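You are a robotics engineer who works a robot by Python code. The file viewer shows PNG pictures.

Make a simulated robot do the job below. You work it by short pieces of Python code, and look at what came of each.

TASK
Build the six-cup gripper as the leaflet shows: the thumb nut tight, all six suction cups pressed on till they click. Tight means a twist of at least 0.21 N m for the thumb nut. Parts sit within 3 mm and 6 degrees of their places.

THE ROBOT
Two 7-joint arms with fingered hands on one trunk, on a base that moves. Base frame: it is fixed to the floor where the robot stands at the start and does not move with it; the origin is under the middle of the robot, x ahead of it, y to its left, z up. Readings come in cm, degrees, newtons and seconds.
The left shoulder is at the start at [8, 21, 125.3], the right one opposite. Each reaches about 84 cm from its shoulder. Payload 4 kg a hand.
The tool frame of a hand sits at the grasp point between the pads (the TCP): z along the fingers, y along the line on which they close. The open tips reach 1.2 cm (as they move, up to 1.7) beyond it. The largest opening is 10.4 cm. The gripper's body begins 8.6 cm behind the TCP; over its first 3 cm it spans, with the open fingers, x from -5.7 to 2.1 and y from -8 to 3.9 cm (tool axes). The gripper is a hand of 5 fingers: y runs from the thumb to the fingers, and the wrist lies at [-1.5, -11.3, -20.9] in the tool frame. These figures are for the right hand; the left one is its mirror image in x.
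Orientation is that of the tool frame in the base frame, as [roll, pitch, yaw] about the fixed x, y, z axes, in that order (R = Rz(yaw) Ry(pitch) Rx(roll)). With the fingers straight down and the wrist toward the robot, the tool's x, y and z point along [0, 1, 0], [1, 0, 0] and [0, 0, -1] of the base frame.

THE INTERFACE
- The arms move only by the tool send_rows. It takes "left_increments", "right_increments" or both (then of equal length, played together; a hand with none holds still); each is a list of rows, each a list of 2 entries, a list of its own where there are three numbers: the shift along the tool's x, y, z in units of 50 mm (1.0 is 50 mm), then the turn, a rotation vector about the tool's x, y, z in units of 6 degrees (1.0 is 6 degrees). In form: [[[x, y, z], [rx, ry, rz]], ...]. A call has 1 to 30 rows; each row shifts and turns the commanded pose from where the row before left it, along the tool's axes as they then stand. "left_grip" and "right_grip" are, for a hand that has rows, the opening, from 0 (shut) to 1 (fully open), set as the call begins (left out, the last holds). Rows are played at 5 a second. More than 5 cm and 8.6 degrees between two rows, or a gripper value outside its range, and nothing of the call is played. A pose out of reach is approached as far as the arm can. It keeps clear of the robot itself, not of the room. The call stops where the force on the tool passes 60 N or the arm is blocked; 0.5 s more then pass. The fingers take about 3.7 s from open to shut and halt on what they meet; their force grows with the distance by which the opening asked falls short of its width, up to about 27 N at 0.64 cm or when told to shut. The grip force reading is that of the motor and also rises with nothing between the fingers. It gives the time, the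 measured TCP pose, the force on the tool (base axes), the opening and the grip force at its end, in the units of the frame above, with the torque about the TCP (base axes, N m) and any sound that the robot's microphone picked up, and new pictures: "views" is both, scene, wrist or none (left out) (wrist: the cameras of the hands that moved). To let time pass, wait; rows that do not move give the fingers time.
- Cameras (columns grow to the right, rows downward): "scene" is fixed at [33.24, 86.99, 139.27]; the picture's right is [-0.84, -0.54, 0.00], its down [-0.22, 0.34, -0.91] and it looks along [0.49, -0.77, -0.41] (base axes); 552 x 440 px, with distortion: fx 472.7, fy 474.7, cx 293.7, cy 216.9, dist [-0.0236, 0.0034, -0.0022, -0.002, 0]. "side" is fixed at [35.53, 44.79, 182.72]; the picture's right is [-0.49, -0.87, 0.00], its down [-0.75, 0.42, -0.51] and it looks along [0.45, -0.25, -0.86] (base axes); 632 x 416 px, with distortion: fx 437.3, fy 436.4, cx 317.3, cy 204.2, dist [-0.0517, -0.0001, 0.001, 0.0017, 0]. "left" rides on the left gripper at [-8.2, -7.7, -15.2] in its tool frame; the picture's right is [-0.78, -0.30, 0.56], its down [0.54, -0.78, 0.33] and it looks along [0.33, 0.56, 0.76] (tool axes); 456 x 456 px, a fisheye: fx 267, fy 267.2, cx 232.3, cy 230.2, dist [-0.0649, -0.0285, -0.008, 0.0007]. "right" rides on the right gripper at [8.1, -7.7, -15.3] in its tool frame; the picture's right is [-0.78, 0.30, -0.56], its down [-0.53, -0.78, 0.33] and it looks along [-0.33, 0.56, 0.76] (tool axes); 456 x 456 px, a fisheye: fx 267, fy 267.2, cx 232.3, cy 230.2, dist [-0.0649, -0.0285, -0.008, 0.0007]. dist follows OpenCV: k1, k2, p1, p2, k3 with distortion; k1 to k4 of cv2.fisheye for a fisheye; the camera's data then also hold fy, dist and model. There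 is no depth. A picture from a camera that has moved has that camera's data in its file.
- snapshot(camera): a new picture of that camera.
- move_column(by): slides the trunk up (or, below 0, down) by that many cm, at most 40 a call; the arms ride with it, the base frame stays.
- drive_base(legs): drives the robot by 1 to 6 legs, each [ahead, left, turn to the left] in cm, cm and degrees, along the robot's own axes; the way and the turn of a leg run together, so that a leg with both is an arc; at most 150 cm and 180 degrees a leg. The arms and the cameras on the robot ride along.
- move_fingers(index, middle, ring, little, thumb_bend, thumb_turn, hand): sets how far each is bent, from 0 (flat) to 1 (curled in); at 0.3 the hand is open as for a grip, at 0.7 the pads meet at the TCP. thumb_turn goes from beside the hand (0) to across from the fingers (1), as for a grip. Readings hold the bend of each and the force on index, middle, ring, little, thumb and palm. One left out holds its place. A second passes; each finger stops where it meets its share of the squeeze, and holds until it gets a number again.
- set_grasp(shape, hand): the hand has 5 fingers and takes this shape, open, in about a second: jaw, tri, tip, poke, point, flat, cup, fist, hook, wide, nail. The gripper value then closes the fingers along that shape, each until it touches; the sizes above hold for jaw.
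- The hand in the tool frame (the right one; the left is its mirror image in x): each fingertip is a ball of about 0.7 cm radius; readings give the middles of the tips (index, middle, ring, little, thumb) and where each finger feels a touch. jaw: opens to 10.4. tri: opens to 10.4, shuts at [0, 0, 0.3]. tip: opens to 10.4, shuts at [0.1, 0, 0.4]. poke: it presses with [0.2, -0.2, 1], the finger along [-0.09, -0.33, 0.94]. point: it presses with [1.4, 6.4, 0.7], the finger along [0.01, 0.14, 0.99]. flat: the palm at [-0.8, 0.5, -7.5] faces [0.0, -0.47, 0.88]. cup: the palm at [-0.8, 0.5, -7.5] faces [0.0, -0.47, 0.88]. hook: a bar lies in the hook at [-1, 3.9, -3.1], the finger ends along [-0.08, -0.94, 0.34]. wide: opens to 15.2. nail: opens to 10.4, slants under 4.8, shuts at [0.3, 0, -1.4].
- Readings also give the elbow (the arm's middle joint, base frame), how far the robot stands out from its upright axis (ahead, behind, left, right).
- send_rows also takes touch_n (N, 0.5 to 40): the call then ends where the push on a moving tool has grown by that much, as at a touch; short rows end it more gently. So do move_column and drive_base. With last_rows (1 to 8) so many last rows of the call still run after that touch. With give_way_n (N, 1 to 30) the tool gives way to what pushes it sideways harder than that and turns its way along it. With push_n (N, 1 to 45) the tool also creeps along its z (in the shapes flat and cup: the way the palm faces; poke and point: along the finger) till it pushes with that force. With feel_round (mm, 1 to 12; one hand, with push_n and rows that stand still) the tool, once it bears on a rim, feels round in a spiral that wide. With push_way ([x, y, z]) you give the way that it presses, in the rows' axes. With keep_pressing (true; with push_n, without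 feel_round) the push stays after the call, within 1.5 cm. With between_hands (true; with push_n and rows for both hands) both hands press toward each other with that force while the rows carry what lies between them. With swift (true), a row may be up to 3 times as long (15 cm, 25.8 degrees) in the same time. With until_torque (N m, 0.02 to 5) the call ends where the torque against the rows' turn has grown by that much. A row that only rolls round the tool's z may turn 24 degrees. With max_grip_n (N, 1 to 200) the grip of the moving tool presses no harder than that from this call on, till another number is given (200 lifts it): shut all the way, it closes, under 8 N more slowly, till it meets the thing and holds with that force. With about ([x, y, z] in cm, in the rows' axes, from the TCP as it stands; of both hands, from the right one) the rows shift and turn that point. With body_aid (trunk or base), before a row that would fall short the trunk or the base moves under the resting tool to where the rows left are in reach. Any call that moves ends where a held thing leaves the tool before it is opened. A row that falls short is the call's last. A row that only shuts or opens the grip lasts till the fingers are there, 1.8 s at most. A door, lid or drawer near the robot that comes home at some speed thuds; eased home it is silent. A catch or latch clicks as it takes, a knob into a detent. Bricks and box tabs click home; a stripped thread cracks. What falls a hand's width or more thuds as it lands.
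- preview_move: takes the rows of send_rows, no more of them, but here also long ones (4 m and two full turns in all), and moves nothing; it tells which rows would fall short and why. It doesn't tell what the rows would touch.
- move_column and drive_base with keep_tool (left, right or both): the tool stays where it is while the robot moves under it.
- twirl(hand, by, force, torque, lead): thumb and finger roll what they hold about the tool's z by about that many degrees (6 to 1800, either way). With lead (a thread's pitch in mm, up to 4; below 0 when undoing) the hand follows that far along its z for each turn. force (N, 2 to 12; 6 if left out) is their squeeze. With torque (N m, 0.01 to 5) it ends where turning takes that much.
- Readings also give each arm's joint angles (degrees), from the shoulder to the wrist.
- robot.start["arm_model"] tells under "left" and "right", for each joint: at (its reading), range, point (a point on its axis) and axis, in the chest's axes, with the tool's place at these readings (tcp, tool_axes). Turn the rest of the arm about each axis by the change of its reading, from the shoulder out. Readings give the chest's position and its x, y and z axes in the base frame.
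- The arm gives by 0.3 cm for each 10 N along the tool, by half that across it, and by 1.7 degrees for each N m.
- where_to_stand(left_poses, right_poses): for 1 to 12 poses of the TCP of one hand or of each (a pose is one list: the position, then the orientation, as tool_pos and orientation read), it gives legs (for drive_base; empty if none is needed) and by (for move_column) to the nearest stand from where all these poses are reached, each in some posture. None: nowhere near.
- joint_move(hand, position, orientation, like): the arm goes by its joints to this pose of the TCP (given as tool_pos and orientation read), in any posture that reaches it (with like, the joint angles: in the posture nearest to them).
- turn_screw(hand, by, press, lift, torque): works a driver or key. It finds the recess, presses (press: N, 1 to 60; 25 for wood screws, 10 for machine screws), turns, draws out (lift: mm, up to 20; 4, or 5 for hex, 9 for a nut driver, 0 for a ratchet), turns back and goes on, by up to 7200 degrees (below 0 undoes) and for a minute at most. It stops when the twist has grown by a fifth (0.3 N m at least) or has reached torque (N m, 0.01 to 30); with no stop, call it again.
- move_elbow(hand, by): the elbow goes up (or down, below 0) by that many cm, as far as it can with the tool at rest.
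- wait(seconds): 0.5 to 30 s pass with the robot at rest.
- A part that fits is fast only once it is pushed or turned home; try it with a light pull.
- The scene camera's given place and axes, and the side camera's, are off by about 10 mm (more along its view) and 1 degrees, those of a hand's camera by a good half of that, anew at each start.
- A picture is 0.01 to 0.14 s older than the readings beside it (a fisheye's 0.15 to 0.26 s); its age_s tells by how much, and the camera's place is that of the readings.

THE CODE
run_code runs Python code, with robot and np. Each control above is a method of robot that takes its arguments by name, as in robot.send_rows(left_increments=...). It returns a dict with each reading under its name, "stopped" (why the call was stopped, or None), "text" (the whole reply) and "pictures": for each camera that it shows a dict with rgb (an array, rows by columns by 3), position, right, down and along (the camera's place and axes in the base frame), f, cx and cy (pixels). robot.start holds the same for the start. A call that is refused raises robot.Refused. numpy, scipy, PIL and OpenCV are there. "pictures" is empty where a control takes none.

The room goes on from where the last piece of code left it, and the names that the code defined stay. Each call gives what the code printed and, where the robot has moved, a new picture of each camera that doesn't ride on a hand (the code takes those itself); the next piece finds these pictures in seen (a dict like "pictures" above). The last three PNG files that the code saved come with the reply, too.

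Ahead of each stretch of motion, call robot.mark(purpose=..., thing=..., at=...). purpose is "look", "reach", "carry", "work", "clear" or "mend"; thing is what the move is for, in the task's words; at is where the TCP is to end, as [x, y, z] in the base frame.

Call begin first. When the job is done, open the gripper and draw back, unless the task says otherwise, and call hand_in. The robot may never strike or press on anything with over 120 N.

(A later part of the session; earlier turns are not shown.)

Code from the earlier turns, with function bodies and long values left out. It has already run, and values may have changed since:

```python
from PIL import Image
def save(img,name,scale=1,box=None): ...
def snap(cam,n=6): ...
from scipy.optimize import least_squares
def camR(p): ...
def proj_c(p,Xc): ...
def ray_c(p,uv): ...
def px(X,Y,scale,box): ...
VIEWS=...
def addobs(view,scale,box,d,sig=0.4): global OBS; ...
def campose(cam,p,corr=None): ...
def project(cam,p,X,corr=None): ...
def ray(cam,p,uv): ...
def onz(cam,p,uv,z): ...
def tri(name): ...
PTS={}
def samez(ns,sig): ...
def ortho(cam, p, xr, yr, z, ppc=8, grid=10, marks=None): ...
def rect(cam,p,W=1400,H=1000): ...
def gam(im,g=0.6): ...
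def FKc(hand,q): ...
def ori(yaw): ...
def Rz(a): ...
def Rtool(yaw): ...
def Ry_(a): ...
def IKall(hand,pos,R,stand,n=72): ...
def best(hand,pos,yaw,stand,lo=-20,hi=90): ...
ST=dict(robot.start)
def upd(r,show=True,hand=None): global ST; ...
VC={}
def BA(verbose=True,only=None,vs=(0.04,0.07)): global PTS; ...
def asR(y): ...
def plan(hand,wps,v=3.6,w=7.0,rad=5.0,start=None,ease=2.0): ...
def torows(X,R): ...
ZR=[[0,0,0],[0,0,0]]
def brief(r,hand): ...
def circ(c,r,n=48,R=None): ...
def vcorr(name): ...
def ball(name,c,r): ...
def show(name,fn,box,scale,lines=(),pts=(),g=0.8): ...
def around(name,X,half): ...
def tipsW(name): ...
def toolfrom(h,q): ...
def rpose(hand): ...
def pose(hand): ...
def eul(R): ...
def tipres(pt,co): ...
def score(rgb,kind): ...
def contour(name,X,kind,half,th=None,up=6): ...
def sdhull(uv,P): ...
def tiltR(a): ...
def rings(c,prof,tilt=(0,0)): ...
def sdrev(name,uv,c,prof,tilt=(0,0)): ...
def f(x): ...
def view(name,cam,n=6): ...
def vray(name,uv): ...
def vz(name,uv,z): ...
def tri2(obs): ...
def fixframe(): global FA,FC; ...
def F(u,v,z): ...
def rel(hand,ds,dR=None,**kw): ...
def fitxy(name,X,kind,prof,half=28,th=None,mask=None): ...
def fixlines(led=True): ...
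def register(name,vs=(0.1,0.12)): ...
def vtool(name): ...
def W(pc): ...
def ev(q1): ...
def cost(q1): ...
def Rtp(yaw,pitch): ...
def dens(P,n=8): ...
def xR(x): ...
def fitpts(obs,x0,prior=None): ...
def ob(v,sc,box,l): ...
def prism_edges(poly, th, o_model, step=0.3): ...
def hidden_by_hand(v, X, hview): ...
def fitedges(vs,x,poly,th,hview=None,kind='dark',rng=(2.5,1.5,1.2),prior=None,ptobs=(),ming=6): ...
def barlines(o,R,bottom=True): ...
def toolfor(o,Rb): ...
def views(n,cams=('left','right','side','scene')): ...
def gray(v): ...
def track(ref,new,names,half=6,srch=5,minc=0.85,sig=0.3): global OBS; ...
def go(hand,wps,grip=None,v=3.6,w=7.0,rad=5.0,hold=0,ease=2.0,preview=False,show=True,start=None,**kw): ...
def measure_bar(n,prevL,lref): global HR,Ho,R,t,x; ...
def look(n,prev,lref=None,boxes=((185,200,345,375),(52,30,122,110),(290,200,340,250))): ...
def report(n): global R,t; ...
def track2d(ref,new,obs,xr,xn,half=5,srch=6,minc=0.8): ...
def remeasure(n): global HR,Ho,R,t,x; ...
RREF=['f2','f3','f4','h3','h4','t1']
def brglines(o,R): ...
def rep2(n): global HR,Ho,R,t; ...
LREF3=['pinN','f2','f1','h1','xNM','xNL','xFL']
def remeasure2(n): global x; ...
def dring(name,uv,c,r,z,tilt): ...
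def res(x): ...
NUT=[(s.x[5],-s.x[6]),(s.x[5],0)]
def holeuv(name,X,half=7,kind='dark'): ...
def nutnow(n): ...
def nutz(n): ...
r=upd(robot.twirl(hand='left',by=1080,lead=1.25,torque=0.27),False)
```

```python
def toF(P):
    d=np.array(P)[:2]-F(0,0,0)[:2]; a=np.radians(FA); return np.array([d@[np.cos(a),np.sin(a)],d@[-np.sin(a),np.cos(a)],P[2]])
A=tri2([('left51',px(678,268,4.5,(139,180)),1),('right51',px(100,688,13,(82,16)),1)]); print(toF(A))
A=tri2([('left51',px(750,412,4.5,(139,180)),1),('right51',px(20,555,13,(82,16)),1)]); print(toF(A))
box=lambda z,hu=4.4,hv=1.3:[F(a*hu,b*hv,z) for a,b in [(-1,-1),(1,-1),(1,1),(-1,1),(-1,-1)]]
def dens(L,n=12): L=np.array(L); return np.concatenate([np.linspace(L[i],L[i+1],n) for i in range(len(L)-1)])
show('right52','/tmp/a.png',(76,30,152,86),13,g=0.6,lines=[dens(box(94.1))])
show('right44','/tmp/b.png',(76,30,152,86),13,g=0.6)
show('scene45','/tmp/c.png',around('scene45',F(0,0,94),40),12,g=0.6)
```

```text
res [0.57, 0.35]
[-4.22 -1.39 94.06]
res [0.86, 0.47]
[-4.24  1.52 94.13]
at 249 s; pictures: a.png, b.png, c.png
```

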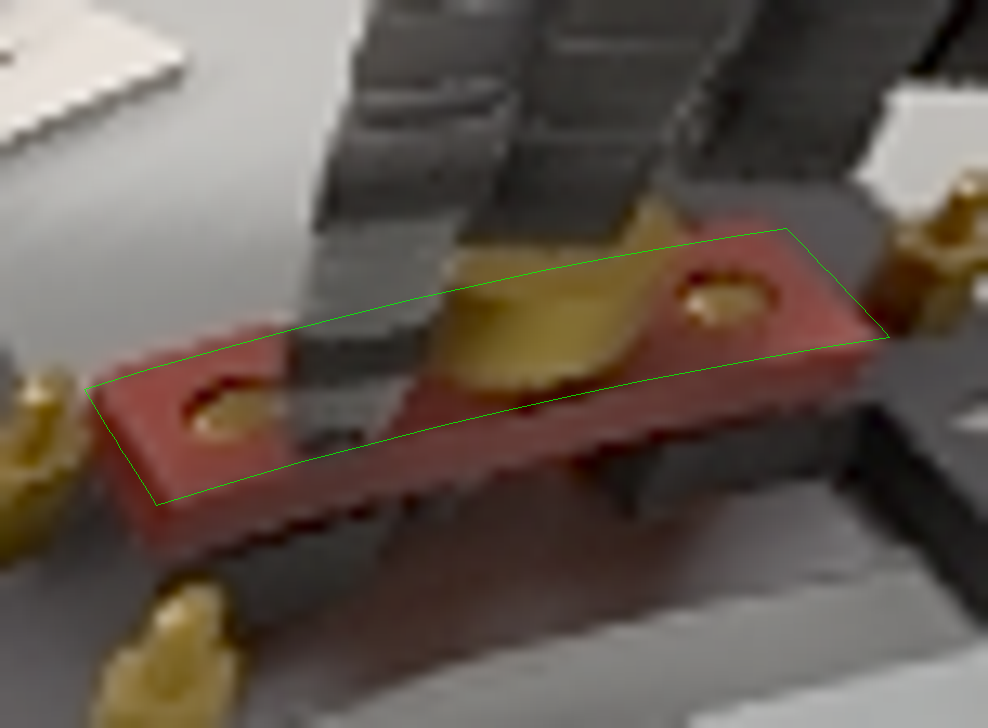

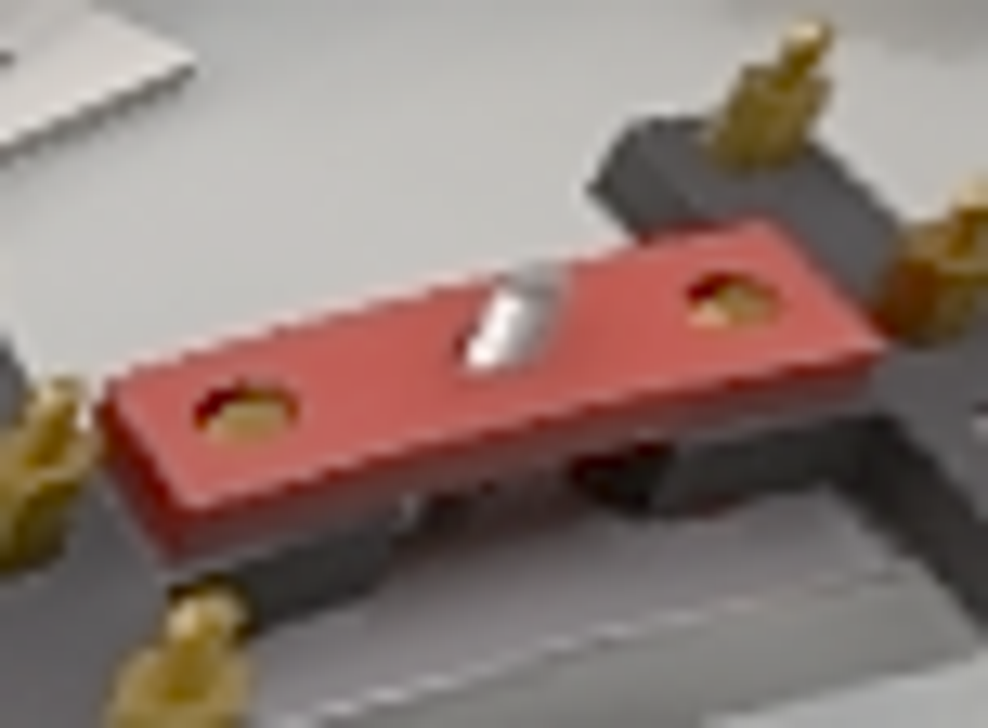

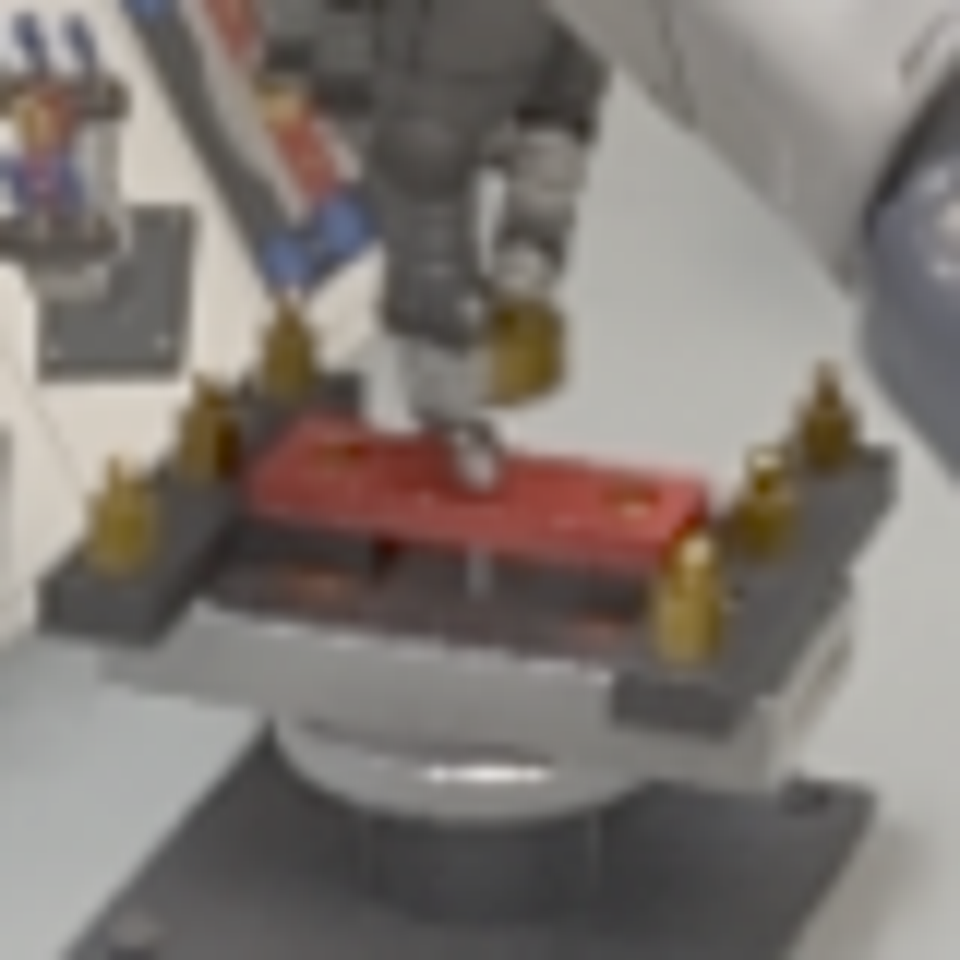

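```python
tg=F(0,0,95.75)-Rtool(-60)@np.array([-0.1,-0.03,0])
robot.mark(purpose='mend',thing='thumb nut',at=tg.round(1).tolist())
t,R=vtool('left52')
rows=[[[0,0,-0.06/5],[0,0,0]]]*2+torows(*plan('left',[(tg,-60)],v=0.4,w=7,start=(t+[0,0,0.12],R)))
r=upd(robot.send_rows(left_increments=rows,left_grip=0.38,touch_n=5),False); brief(r,'left')
def reg2(n):
    views(n,('left','right'))
    track('right13','right'+n,RREF); register('right'+n,(0.3,0.3))
    track('left34','left'+n,LREF3); register('left'+n)
    t,R=vtool('left'+n); c=F(0,0,95.63); print('tool',t,'nut in tool',R.T@(c-t))
    show('left'+n,'/tmp/b.png',(139,180,339,380),4.5,g=0.6,lines=rings(c,NUT))
    show('right'+n,'/tmp/a.png',(82,16,152,86),13,g=0.6,lines=rings(c,NUT)[1:])
reg2('53')
```

```text
time: 252.2
left_tool_pos: [87.08, 1.74, 95.68]
left_orientation: [-179.9, 0.0, 29.7]
left_contact_force: [-0.4, -0.1, 0.1]
left_wrist_torque: [0.01, 0.02, -0.02]
left_width: 4.07
left_grasp_force: 0.1
left_finger forces: [0.1, 0.0, 0.0, 0.0, 0.0, 0.0]
left_joint angles: [-27.9, 42.4, 0.8, 73.6, 18.7, -84.0, -29.7]
left joints allow a turn about the tool's z of: [70.0, -140.0]
index [0.   2.74 0.37] thumb [ 0.05 -2.77  0.28] mid [ 0.03 -0.01  0.33]
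left53 tool [87.24  1.79 95.66] [-179.97    0.06   29.89]
right53 tool [ 85.81 -27.98  97.91] [179.84   0.   125.3 ]
register right53 [-0.07 -0.12 -0.06] [-0.01  0.08 -0.03] res {'f2': 0.1, 'f3': 0.2, 'f4': 0.3, 'h4': 0.5, 't1': 0.1}
register left53 [-0.18  0.15 -0.07] [0.2  0.03 0.73] res {'pinN': 0.8, 'f2': 0.3, 'f1': 0.8, 'h1': 0.5}
tool [87.1   1.88 95.62] nut in tool [-0.13  0.01 -0.01]
at 252 s; pictures: scene, side, b.png, a.png
```

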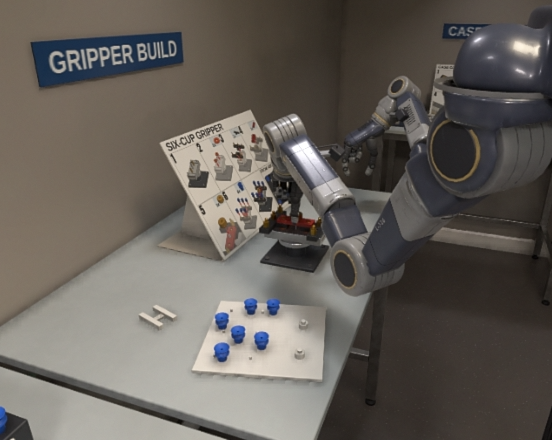

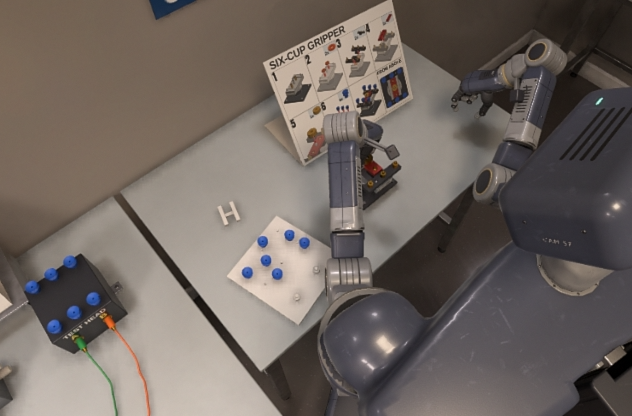

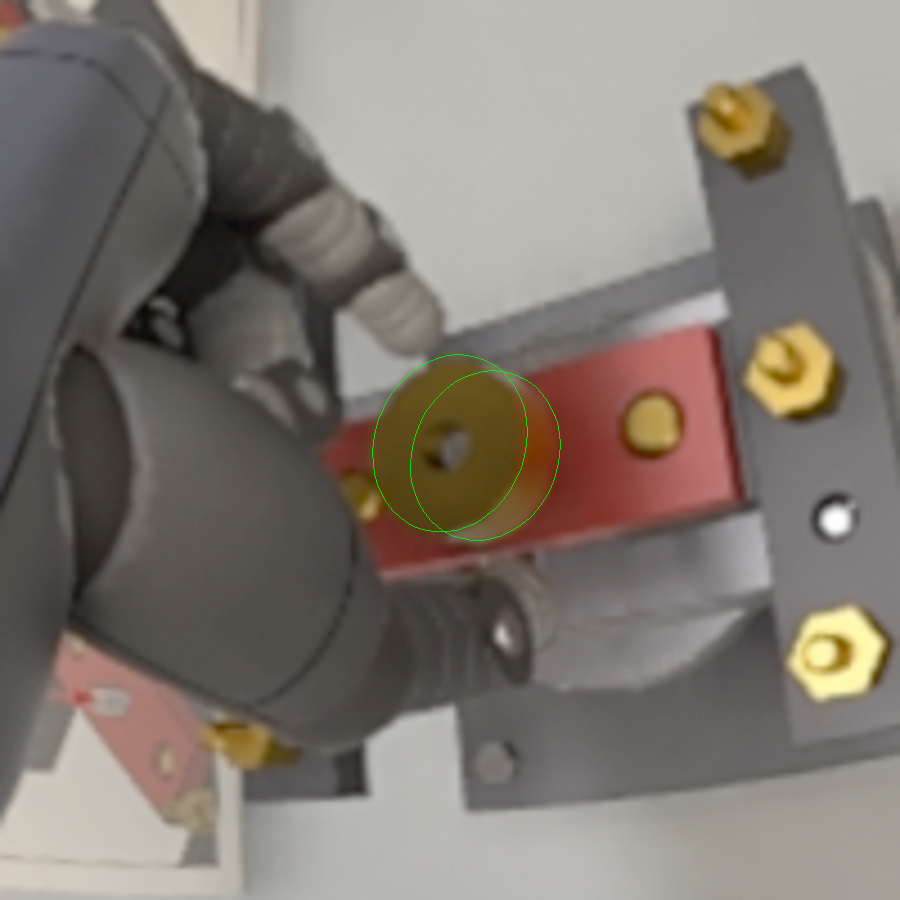

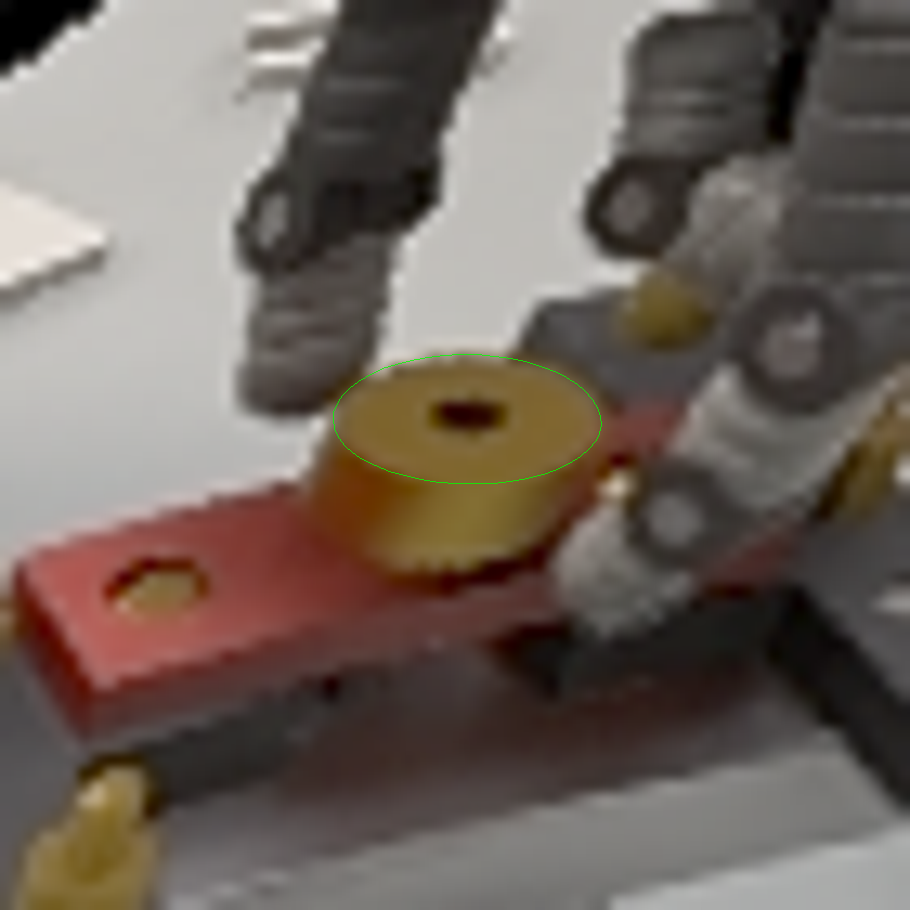

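```python
robot.mark(purpose='work',thing='thumb nut',at=F(0,0,95.65).round(1).tolist())
r=upd(robot.send_rows(left_increments=[ZR]*6,left_grip=0.0,max_grip_n=25),False); brief(r,'left')
view('left54','left'); show('left54','/tmp/b.png',(139,180,339,380),4.5,g=0.6)
```

```text
time: 254.6
left_tool_pos: [87.09, 1.79, 95.65]
left_orientation: [-179.9, 0.0, 29.7]
left_contact_force: [-1.6, 2.2, 0.0]
left_mean force: [-0.67, 0.87, 0.06]
left_wrist_torque: [0.01, -0.02, 0.07]
left_width: 2.28
left_grasp_force: 25.1
left_finger forces: [20.6, 0.1, 0.1, 0.1, 22.8, 0.0]
left_touch: [[-0.06, 1.49, 0.31], -, -, -, [0.0, -1.5, 0.32]]
left_joint angles: [-27.9, 42.4, 0.8, 73.5, 18.6, -84.0, -29.7]
left joints allow a turn about the tool's z of: [70.0, -140.0]
index [0.03 1.86 0.31] thumb [-0.09 -1.93  0.22] mid [-0.03 -0.03  0.27]
left54 tool [87.25  1.84 95.64] [-179.91    0.01   29.92]
at 255 s; pictures: scene, side, b.png
```

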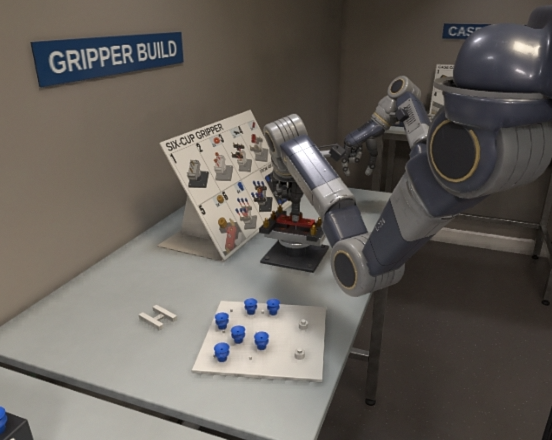

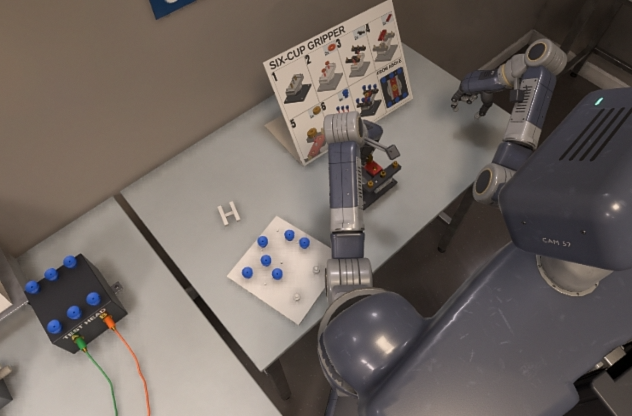

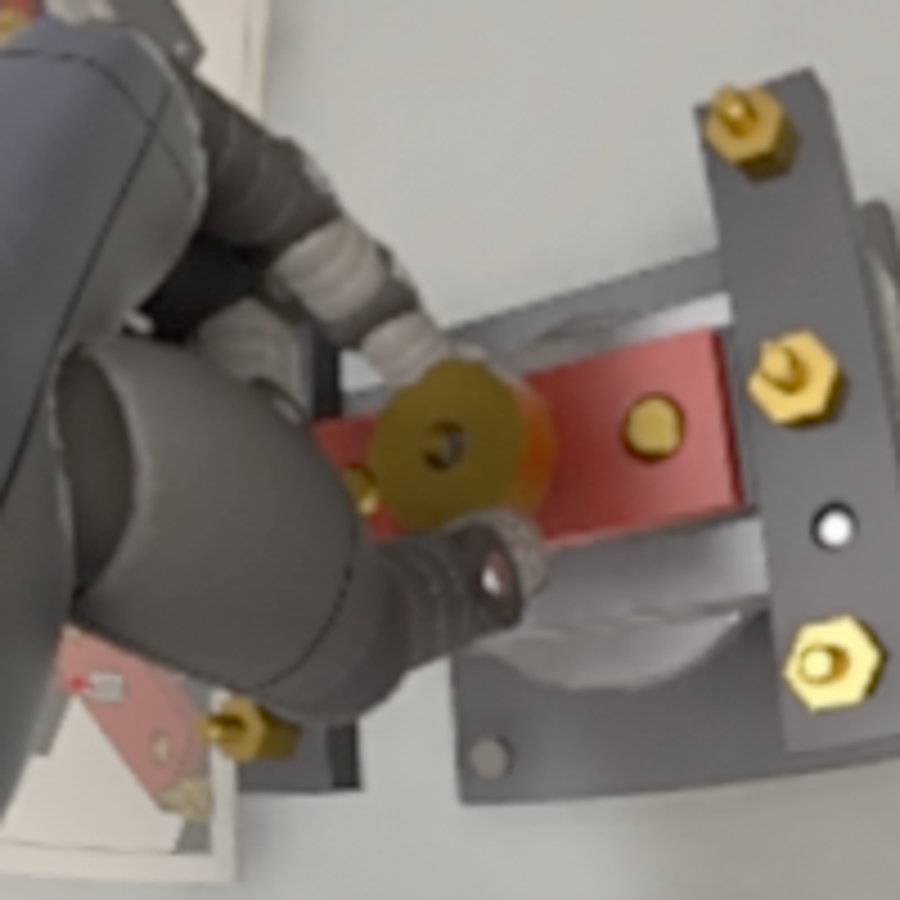

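```python
r=upd(robot.send_rows(left_increments=[[[0,0,0],[0,0,1.7/6]]]*20,about=[-0.05,0,0],until_torque=0.25),False); brief(r,'left')
view('left55','left'); show('left55','/tmp/b.png',(139,180,339,380),4.5,g=0.6)
q=robot.snapshot(camera='left'); print([k for k in q.keys()])
```

```text
time: 260.7
left_tool_pos: [87.78, 1.74, 95.61]
left_orientation: [179.9, -0.4, -3.5]
left_contact_force: [9.2, 1.2, -0.1]
left_wrist_torque: [0.0, -0.03, 0.33]
left_width: 2.15
left_grasp_force: 24.9
left_finger forces: [24.6, 0.1, 0.0, 0.1, 21.0, 0.0]
left_touch: [[-0.25, 1.46, 0.28], -, -, -, [-0.13, -1.32, 0.19]]
left_joint angles: [-22.9, 52.9, -0.9, 55.3, 35.1, -92.4, -63.7]
left joints allow a turn about the tool's z of: [40.0, -170.0]
index [0.03 1.86 0.31] thumb [ 0.01 -1.78  0.17] mid [0.02 0.04 0.24]
left55 tool [87.68  1.79 95.63] [179.85  -0.41  -3.37]
['stopped', 'text', 'taken', 'pictures']
at 261 s; pictures: scene, side, b.png
```

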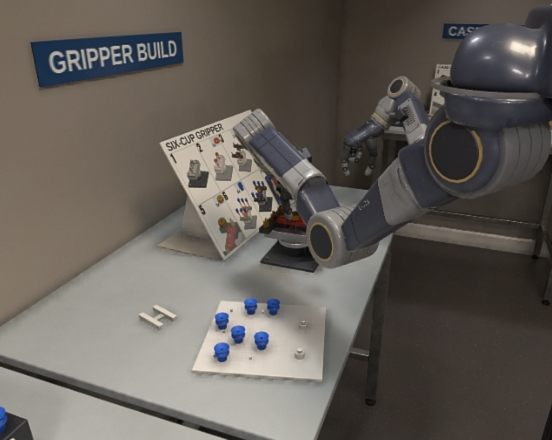

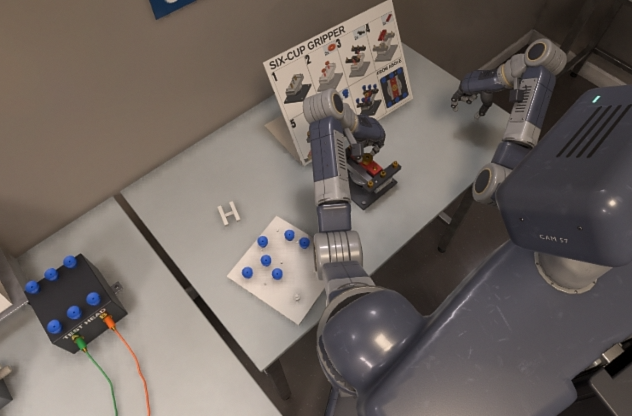

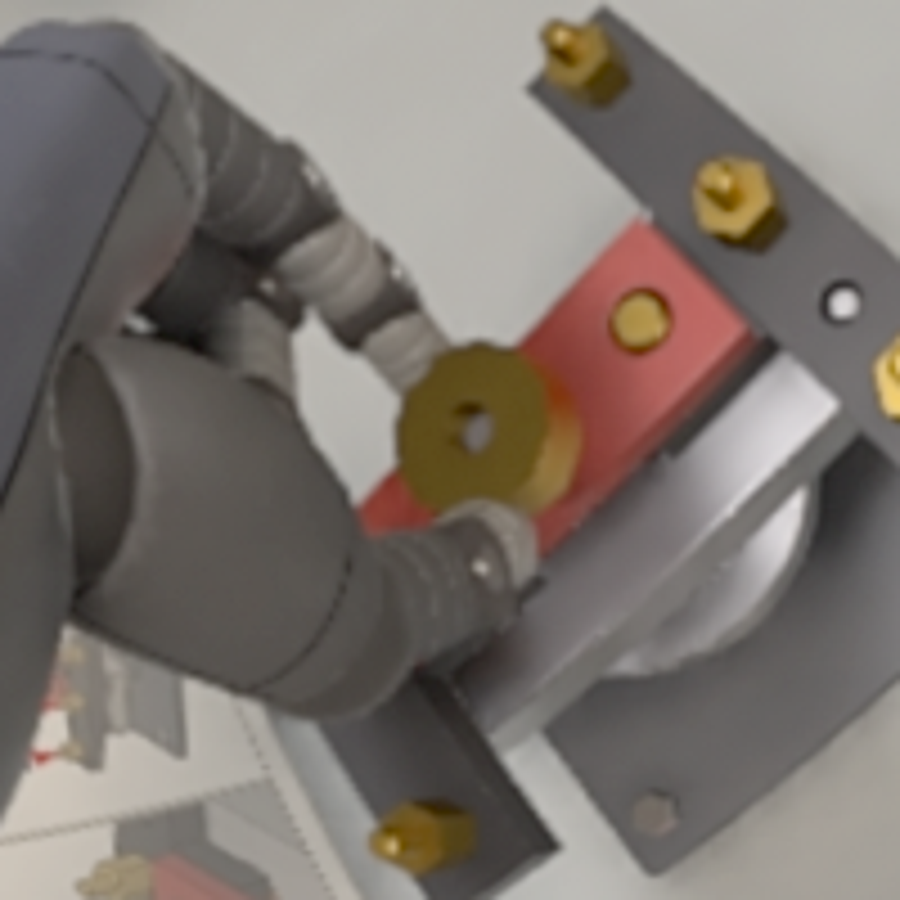

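```python
r=upd(robot.wait(seconds=0.5),False); brief(r,'left')
print(PTS['cA'],PTS['cB'],PTS['cC'],PTS['cD2'],PTS['cE'],PTS['cF'])
print(ST['left_elbow'],ST['right_elbow'])
print([k for k in VIEWS])
```

```text
time: 261.2
left_tool_pos: [87.78, 1.74, 95.61]
left_orientation: [179.9, -0.4, -3.5]
left_contact_force: [9.6, 0.6, -0.5]
left_mean force: [9.58, 1.49, 0.17]
left_wrist_torque: [-0.01, -0.04, 0.35]
left_width: 2.15
left_grasp_force: 25.1
left_finger forces: [24.5, 0.0, 0.0, 0.0, 21.0, 0.0]
left_touch: [[-0.2, 1.46, 0.35], -, -, -, [-0.01, -1.27, 0.25]]
left_joint angles: [-22.9, 52.9, -0.9, 55.3, 35.1, -92.4, -63.7]
index [0.03 1.86 0.31] thumb [ 0.01 -1.78  0.17] mid [0.02 0.04 0.24]
[81.1 27.1 87.6] [82.69 33.58 87.6 ] [77.79 35.08 87.61] [77.46 24.96 87.55] [73.4  34.27 87.6 ] [77.09 40.19 87.6 ]
[63.48, 24.28, 105.56] [61.22, -15.84, 102.75]
['scene0', 'side0', 'left0', 'right0', 'left1', 'right1', 'right2', 'right3', 'right5', 'side5', 'right6', 'side6', 'right7', 'right8', 'side9', 'right11', 'side11', 'right12', 'right13', 'side13', 'left2', 'left3', 'scene3', 'scene4', 'scene5', 'scene6', 'left20', 'right20', 'side20', 'scene20', 'left21', 'side21', 'scene21', 'left22', 'side22', 'scene22', 'side23', 'scene23', 'side24', 'scene24', 'left26', 'right26', 'side26', 'scene26', 'scene27', 'left28', 'right28', 'side28', 'scene28', 'left29', 'right29', 'scene29', 'left30', 'right30', 'scene30', 'left31', 'right31', 'scene31', 'left32', 'right32', 'side32', 'scene32', 'left33', 'scene33', 'left34', 'right34', 'side34', 'scene34', 'left35', 'right35', 'scene35', 'left36', 'right36', 'scene36', 'left37', 'right37', 'side37', 'right38', 'scene38', 'side38', 'left39', 'left40', 'scene40', 'left41', 'left42', 'left43', 'left44', 'right44', 'side44', 'scene44', 'left45',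 'right45', 'side45', 'scene45', 'left46', 'right46', 'left47', 'right47', 'left48', 'right48', 'left49', 'right49', 'left50', 'right50', 'left51', 'right51', 'left52', 'right52', 'left53', 'right53', 'left54', 'left55']
at 261 s; pictures: scene, side
```

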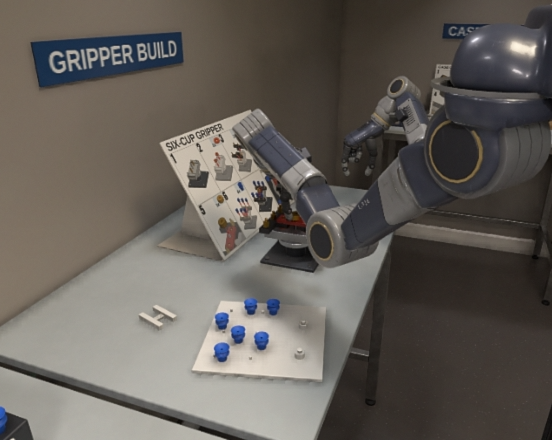

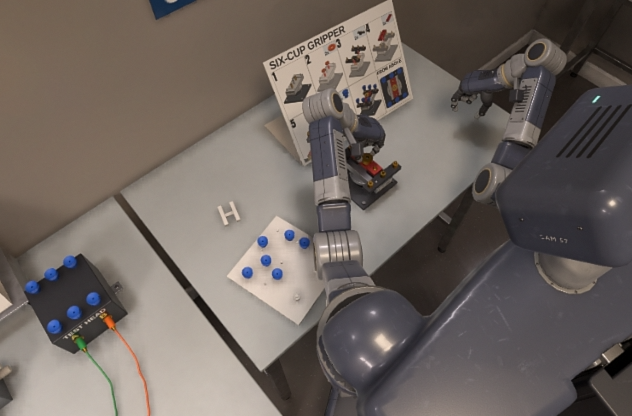

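```python
best=[]
for n,(cam,q) in VIEWS.items():
    if cam not in('left','right'): continue
    o,Rc=campose(cam,q,VC.get(n,np.zeros(6)))
    for c in ['cA','cB','cC','cD2','cE','cF']:
        P=PTS[c]-[0,0,0.7]; d=Rc.T@(P-o)
        if d[2]<=0: continue
        uv=project(cam,q,P,vcorr(n))[0]
        if np.hypot(uv[0]-232,uv[1]-230)<215 and np.degrees(np.arccos(d[2]/np.linalg.norm(d)))<52: best.append((round(float(np.linalg.norm(d)),1),n,c,round(float(np.degrees(np.arcsin((o-P)[2]/np.linalg.norm(d)))))))
best.sort(); print(best[:60])
t,R=pose('left')
for yaw in [-20,-45,-70,-95]:
    for c in ['cA','cE','cF']:
        print(yaw,c,end=' '); go('left',[(t+[0,0,5],None),(PTS[c]+[0,0,9],yaw),(PTS[c],yaw)],preview=True,start=(t,R))
```

```text
[(18.3, 'left32', 'cB', 72), (23.4, 'right3', 'cD2', 42), (24.9, 'right3', 'cE', 39), (26.1, 'left2', 'cE', 67), (26.6, 'right3', 'cA', 36), (26.8, 'right2', 'cD2', 49), (27.8, 'right3', 'cC', 34), (28.1, 'left2', 'cC', 59), (28.1, 'right2', 'cE', 46), (28.3, 'left2', 'cD2', 58), (28.9, 'left2', 'cF', 56), (29.6, 'right2', 'cA', 43), (29.9, 'left2', 'cA', 54), (30.2, 'right3', 'cB', 31), (30.6, 'right3', 'cF', 31), (30.7, 'left2', 'cB', 52), (30.7, 'right2', 'cC', 41), (33.0, 'right2', 'cB', 38), (33.3, 'right2', 'cF', 37), (35.9, 'right12', 'cD2', 37), (36.2, 'right7', 'cD2', 37), (36.2, 'right8', 'cD2', 37), (37.1, 'right11', 'cD2', 40), (37.1, 'right6', 'cD2', 38), (37.8, 'right7', 'cA', 35), (37.8, 'right8', 'cA', 35), (38.0, 'right5', 'cD2', 41), (38.1, 'right12', 'cA', 35), (38.3, 'left22', 'cD2', 38), (38.6, 'right6', 'cA', 37), (39.2, 'right11', 'cA', 37), (39.3, 'left21', 'cD2', 40), (39.5, 'right5', 'cA', 39), (39.8, 'left20', 'cD2', 40), (40.7, 'left22', 'cA', 35), (41.6, 'left21', 'cA', 37), (42.2, 'left20', 'cA', 38), (43.3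, 'right7', 'cB', 30), (43.3, 'right8', 'cB', 30), (43.4, 'right12', 'cE', 30), (43.7, 'right12', 'cB', 30), (44.1, 'right6', 'cB', 32), (44.3, 'right12', 'cC', 29), (44.4, 'right11', 'cE', 32), (44.4, 'right7', 'cE', 29), (44.4, 'right8', 'cE', 29), (44.6, 'right7', 'cC', 29), (44.6, 'right8', 'cC', 29), (44.8, 'right11', 'cB', 32), (44.8, 'right5', 'cB', 34), (45.2, 'right6', 'cE', 31), (45.3, 'right11', 'cC', 32), (45.4, 'right6', 'cC', 31), (45.8, 'right5', 'cE', 33), (46.0, 'right5', 'cC', 33), (46.3, 'left1', 'cE', 77), (46.7, 'left1', 'cF', 75), (47.1, 'left21', 'cB', 32), (47.2, 'left1', 'cC', 73), (47.6, 'left20', 'cB', 33)]
-20 cA 17 rows; every row is in reach
-20 cE 17 rows; every row is in reach
-20 cF 18 rows; every row is in reach
-45 cA 14 rows; every row is in reach
-45 cE 16 rows; every row is in reach
-45 cF 17 rows; every row is in reach
-70 cA 13 rows; every row is in reach
-70 cE 15 rows; every row is in reach
-70 cF 17 rows; every row is in reach
-95 cA 13 rows; every row is in reach
-95 cE 15 rows; every row is in reach
-95 cF 17 rows; every row is in reach
at 261 s; pictures: scene, side
```

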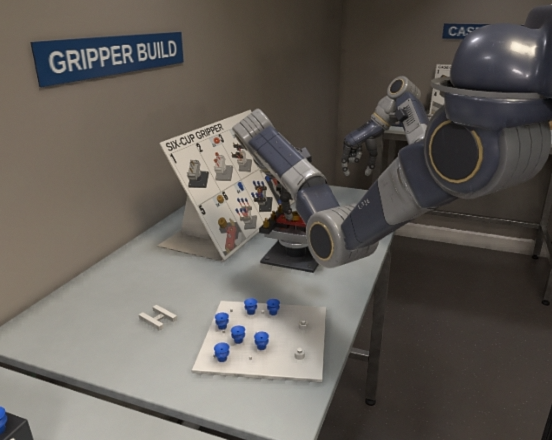

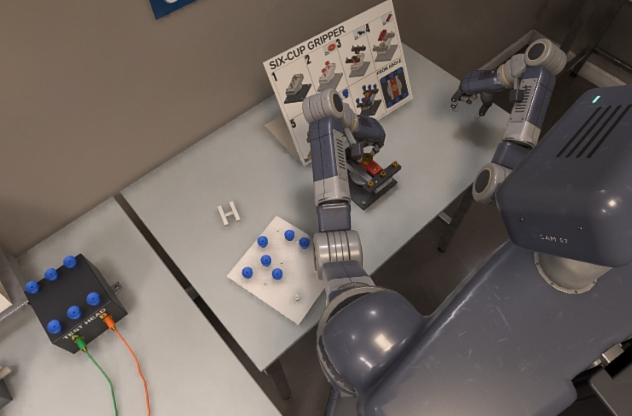

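```python
views('56',('side','scene'))
CN=['cA','cB','cC','cD2','cE','cF']
show('right3','/tmp/a.png',around('right3',[77.5,30,87],62),8,g=0.7,pts=[PTS[c] for c in CN])
show('scene56','/tmp/b.png',(205,285,315,375),9,g=0.7,pts=[PTS[c] for c in CN])
show('side56','/tmp/c.png',(230,215,330,305),9,g=0.7,pts=[PTS[c] for c in CN])
```

```text
at 261 s; pictures: a.png, b.png, c.png
```

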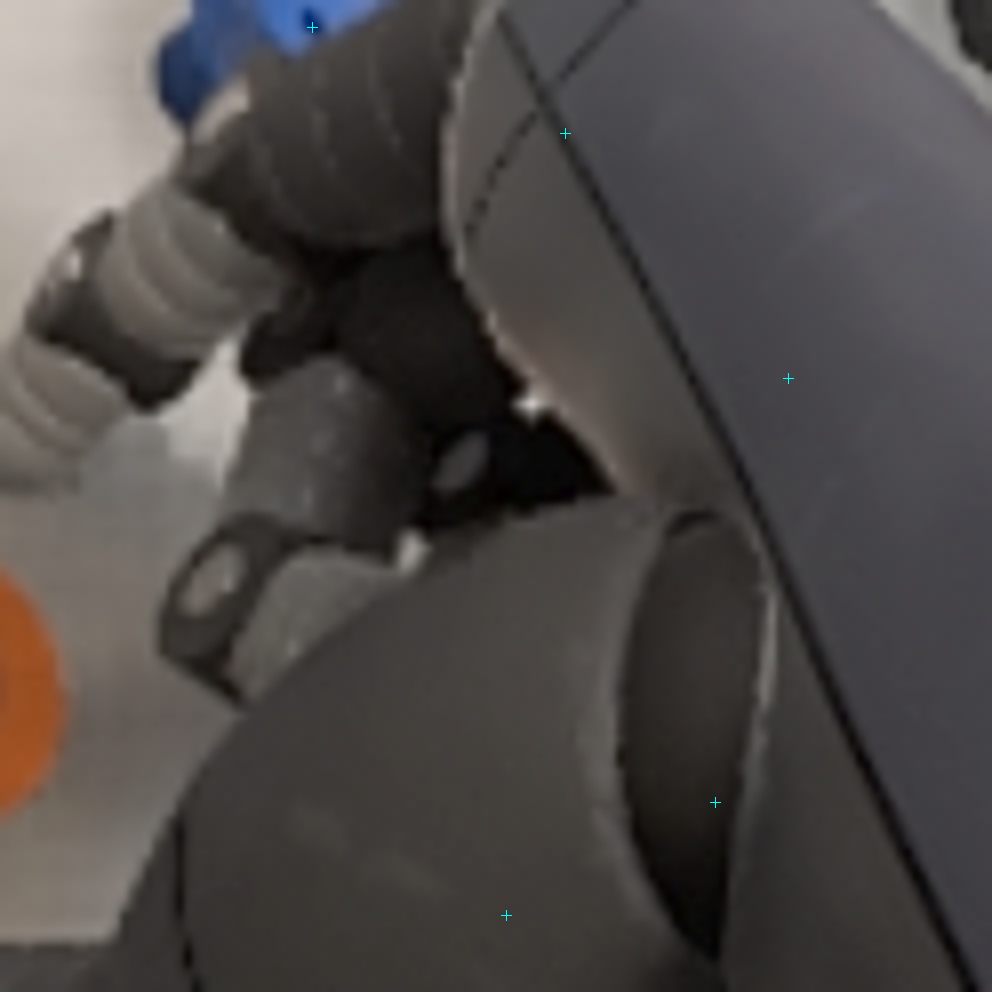

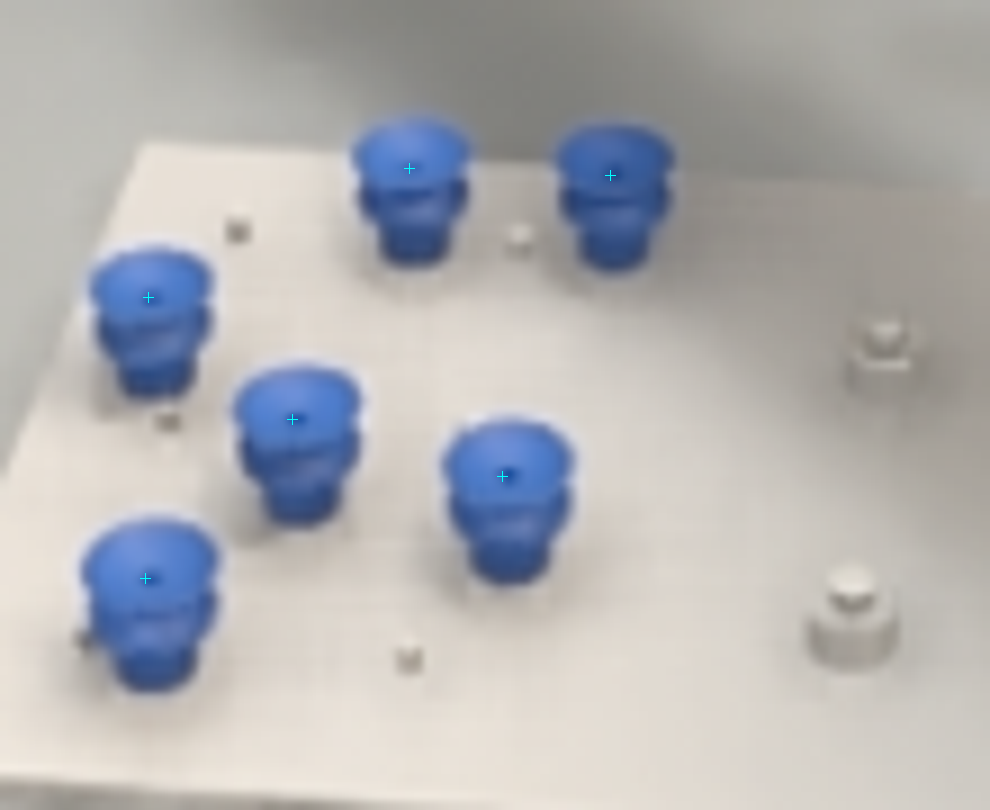

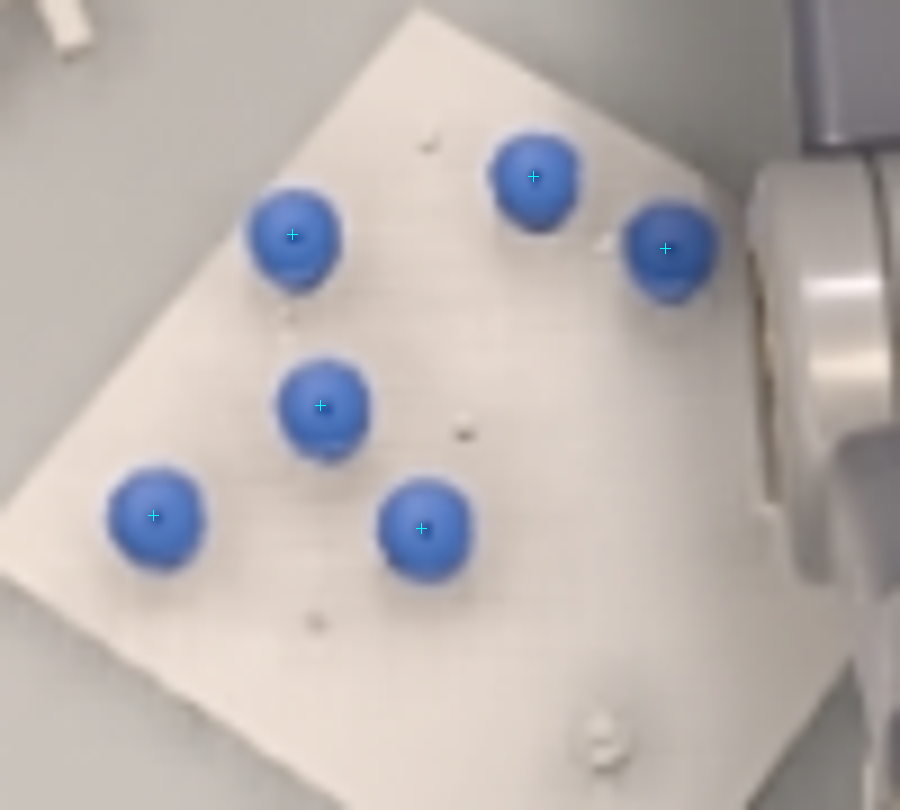

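```python
CUP=[(0.75,0),(0.75,1.1),(1.2,1.7),(0.9,2.15),(1.25,2.65)]
ims=[]
for n,c in [('left32','cB'),('right2','cD2'),('left2','cE'),('right12','cD2'),('right7','cA'),('left22','cD2'),('right7','cB'),('scene56','cF'),('scene56','cE')]:
    P=np.r_[PTS[c][:2],85.47]; o,_=campose(*VIEWS[n],np.zeros(6)); d=np.linalg.norm(P-o); f=VIEWS[n][1]['f']; h=int(2.6*f/d)
    ims.append(show(n,None,around(n,P+[0,0,1.4],h),170/h,g=0.7).resize((340,340)))
W=Image.new('RGB',(1020,1020))
for i,im in enumerate(ims): W.paste(im,(340*(i%3),340*(i//3)))
W.save('/tmp/a.png')
```

```text
at 261 s; pictures: a.png
```

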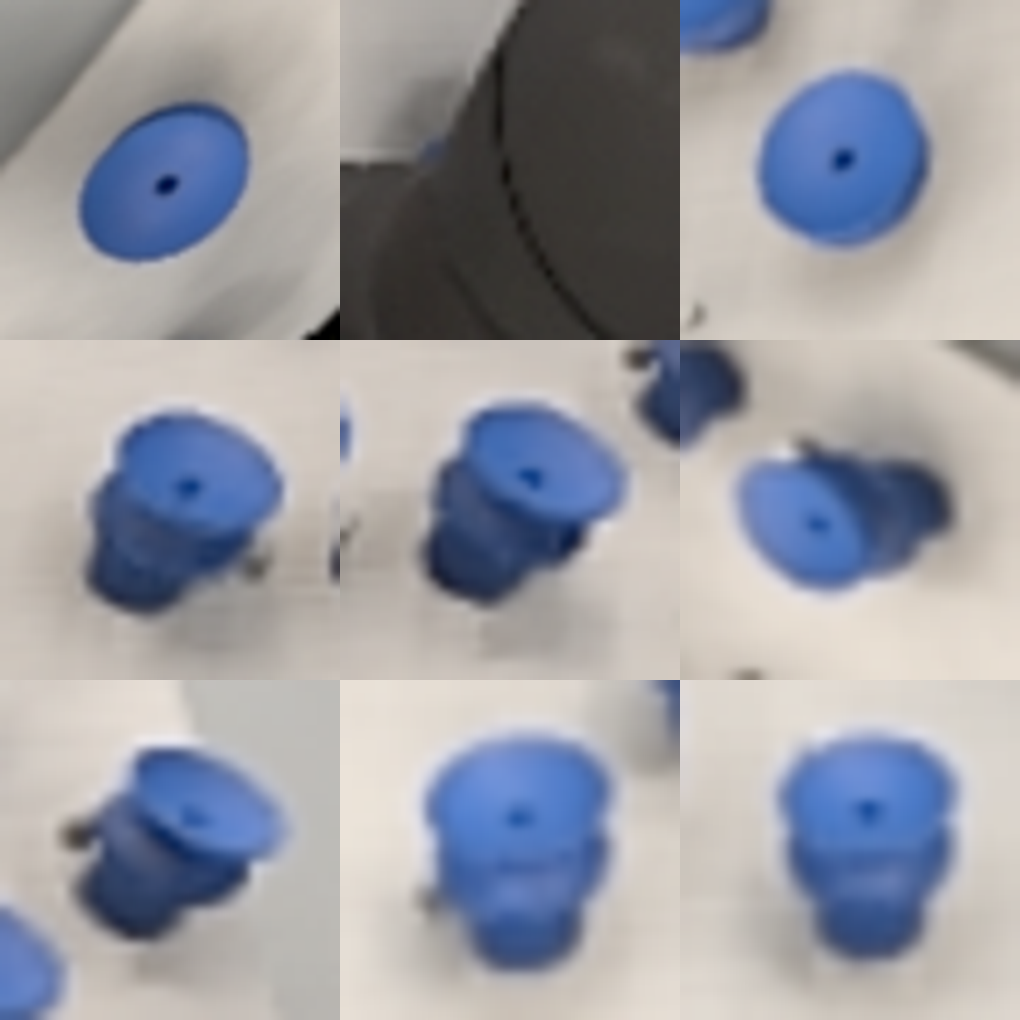

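```python
sets=[('right12','cD2'),('right7','cA'),('left22','cD2'),('right7','cB'),('scene56','cF'),('scene56','cE'),('left2','cE'),('scene56','cC')]
cons=[]
for n,c in sets:
    P=np.r_[PTS[c][:2],85.47]; o,_=campose(*VIEWS[n],np.zeros(6)); d=np.linalg.norm(P-o); h=int(2.4*VIEWS[n][1]['f']/d)
    cons.append(contour(n,P+[0,0,1.5],'blue',h)[::2])
def prof(x): return [(x[0],0),(x[0],x[1]),(x[2],x[3]-x[4]),(x[2],x[3]+x[4]),(0.9,(x[3]+x[4]+x[6])/2),(x[5],x[6])]
def res(x):
    p=prof(x); out=[]
    for i,((n,c),uv) in enumerate(zip(sets,cons)):
        d=x[8+2*i:10+2*i]; out+= [sdrev(n,uv,np.r_[PTS[c][:2]+d,85.47],p)-x[7],d/0.2]
    return np.concatenate(out+[[(x[1]-0.9)/0.3,(x[4]-0.1)/0.1]])
s=least_squares(res,np.r_[0.75,0.9,1.2,1.6,0.1,1.3,2.65,0,np.zeros(2*len(sets))],loss='soft_l1',f_scale=.4,diff_step=None,max_nfev=30)
print(s.x[:8],np.median(abs(s.fun))); CUP=prof(s.x)
ims=[]
for i,(n,c) in enumerate(sets):
    P=np.r_[PTS[c][:2]+s.x[8+2*i:10+2*i],85.47]; o,_=campose(*VIEWS[n],np.zeros(6)); d=np.linalg.norm(P-o); f=VIEWS[n][1]['f']; h=int(2.6*f/d)
    ims.append(show(n,None,around(n,P+[0,0,1.4],h),170/h,g=0.7,lines=rings(P,[CUP[k] for k in (0,2,5)])).resize((340,340)))
W=Image.new('RGB',(1020,1020))
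for i,im in enumerate(ims): W.paste(im,(340*(i%3),340*(i//3)))
W.save('/tmp/a.png')
print(robot.start['arm_model']['left'])
```

```text
[0.55 0.9  1.07 1.32 0.22 1.21 2.25 0.52] 0.15676160691918928
{'at': [-105.11, -66.49, 146.79, 118.32, 71.07, -115.35, 16.88], 'range': [[-107.0, 107.0], [-66.0, 124.0], [-147.0, 147.0], [2.0, 147.0], [-164.0, 164.0], [-115.0, 115.0], [-172.0, 172.0]], 'point': [[7.68, 20.82, 7.06], [7.7, 20.83, 0.06], [9.86, 28.8, -3.52], [13.67, 47.05, -13.4], [16.76, 42.79, -5.12], [25.46, 37.43, 12.53], [29.72, 37.42, 6.97]], 'axis': [[-0.0024, -0.0014, 1.0], [-0.9654, 0.2607, -0.002], [-0.24, -0.8858, 0.3972], [0.752, -0.4284, -0.501], [-0.4267, 0.2631, -0.8653], [-0.2315, -0.9567, -0.1767], [-0.6075, 0.0002, 0.7944]], 'slides': [False, False, False, False, False, False, False], 'tcp': [36.96, 35.92, -8.31], 'tool_axes': [[0.0008, 1.0, 0.0004], [1.0, -0.0008, 0.0071], [0.0071, 0.0004, -1.0]]}
at 261 s; pictures: a.png
```

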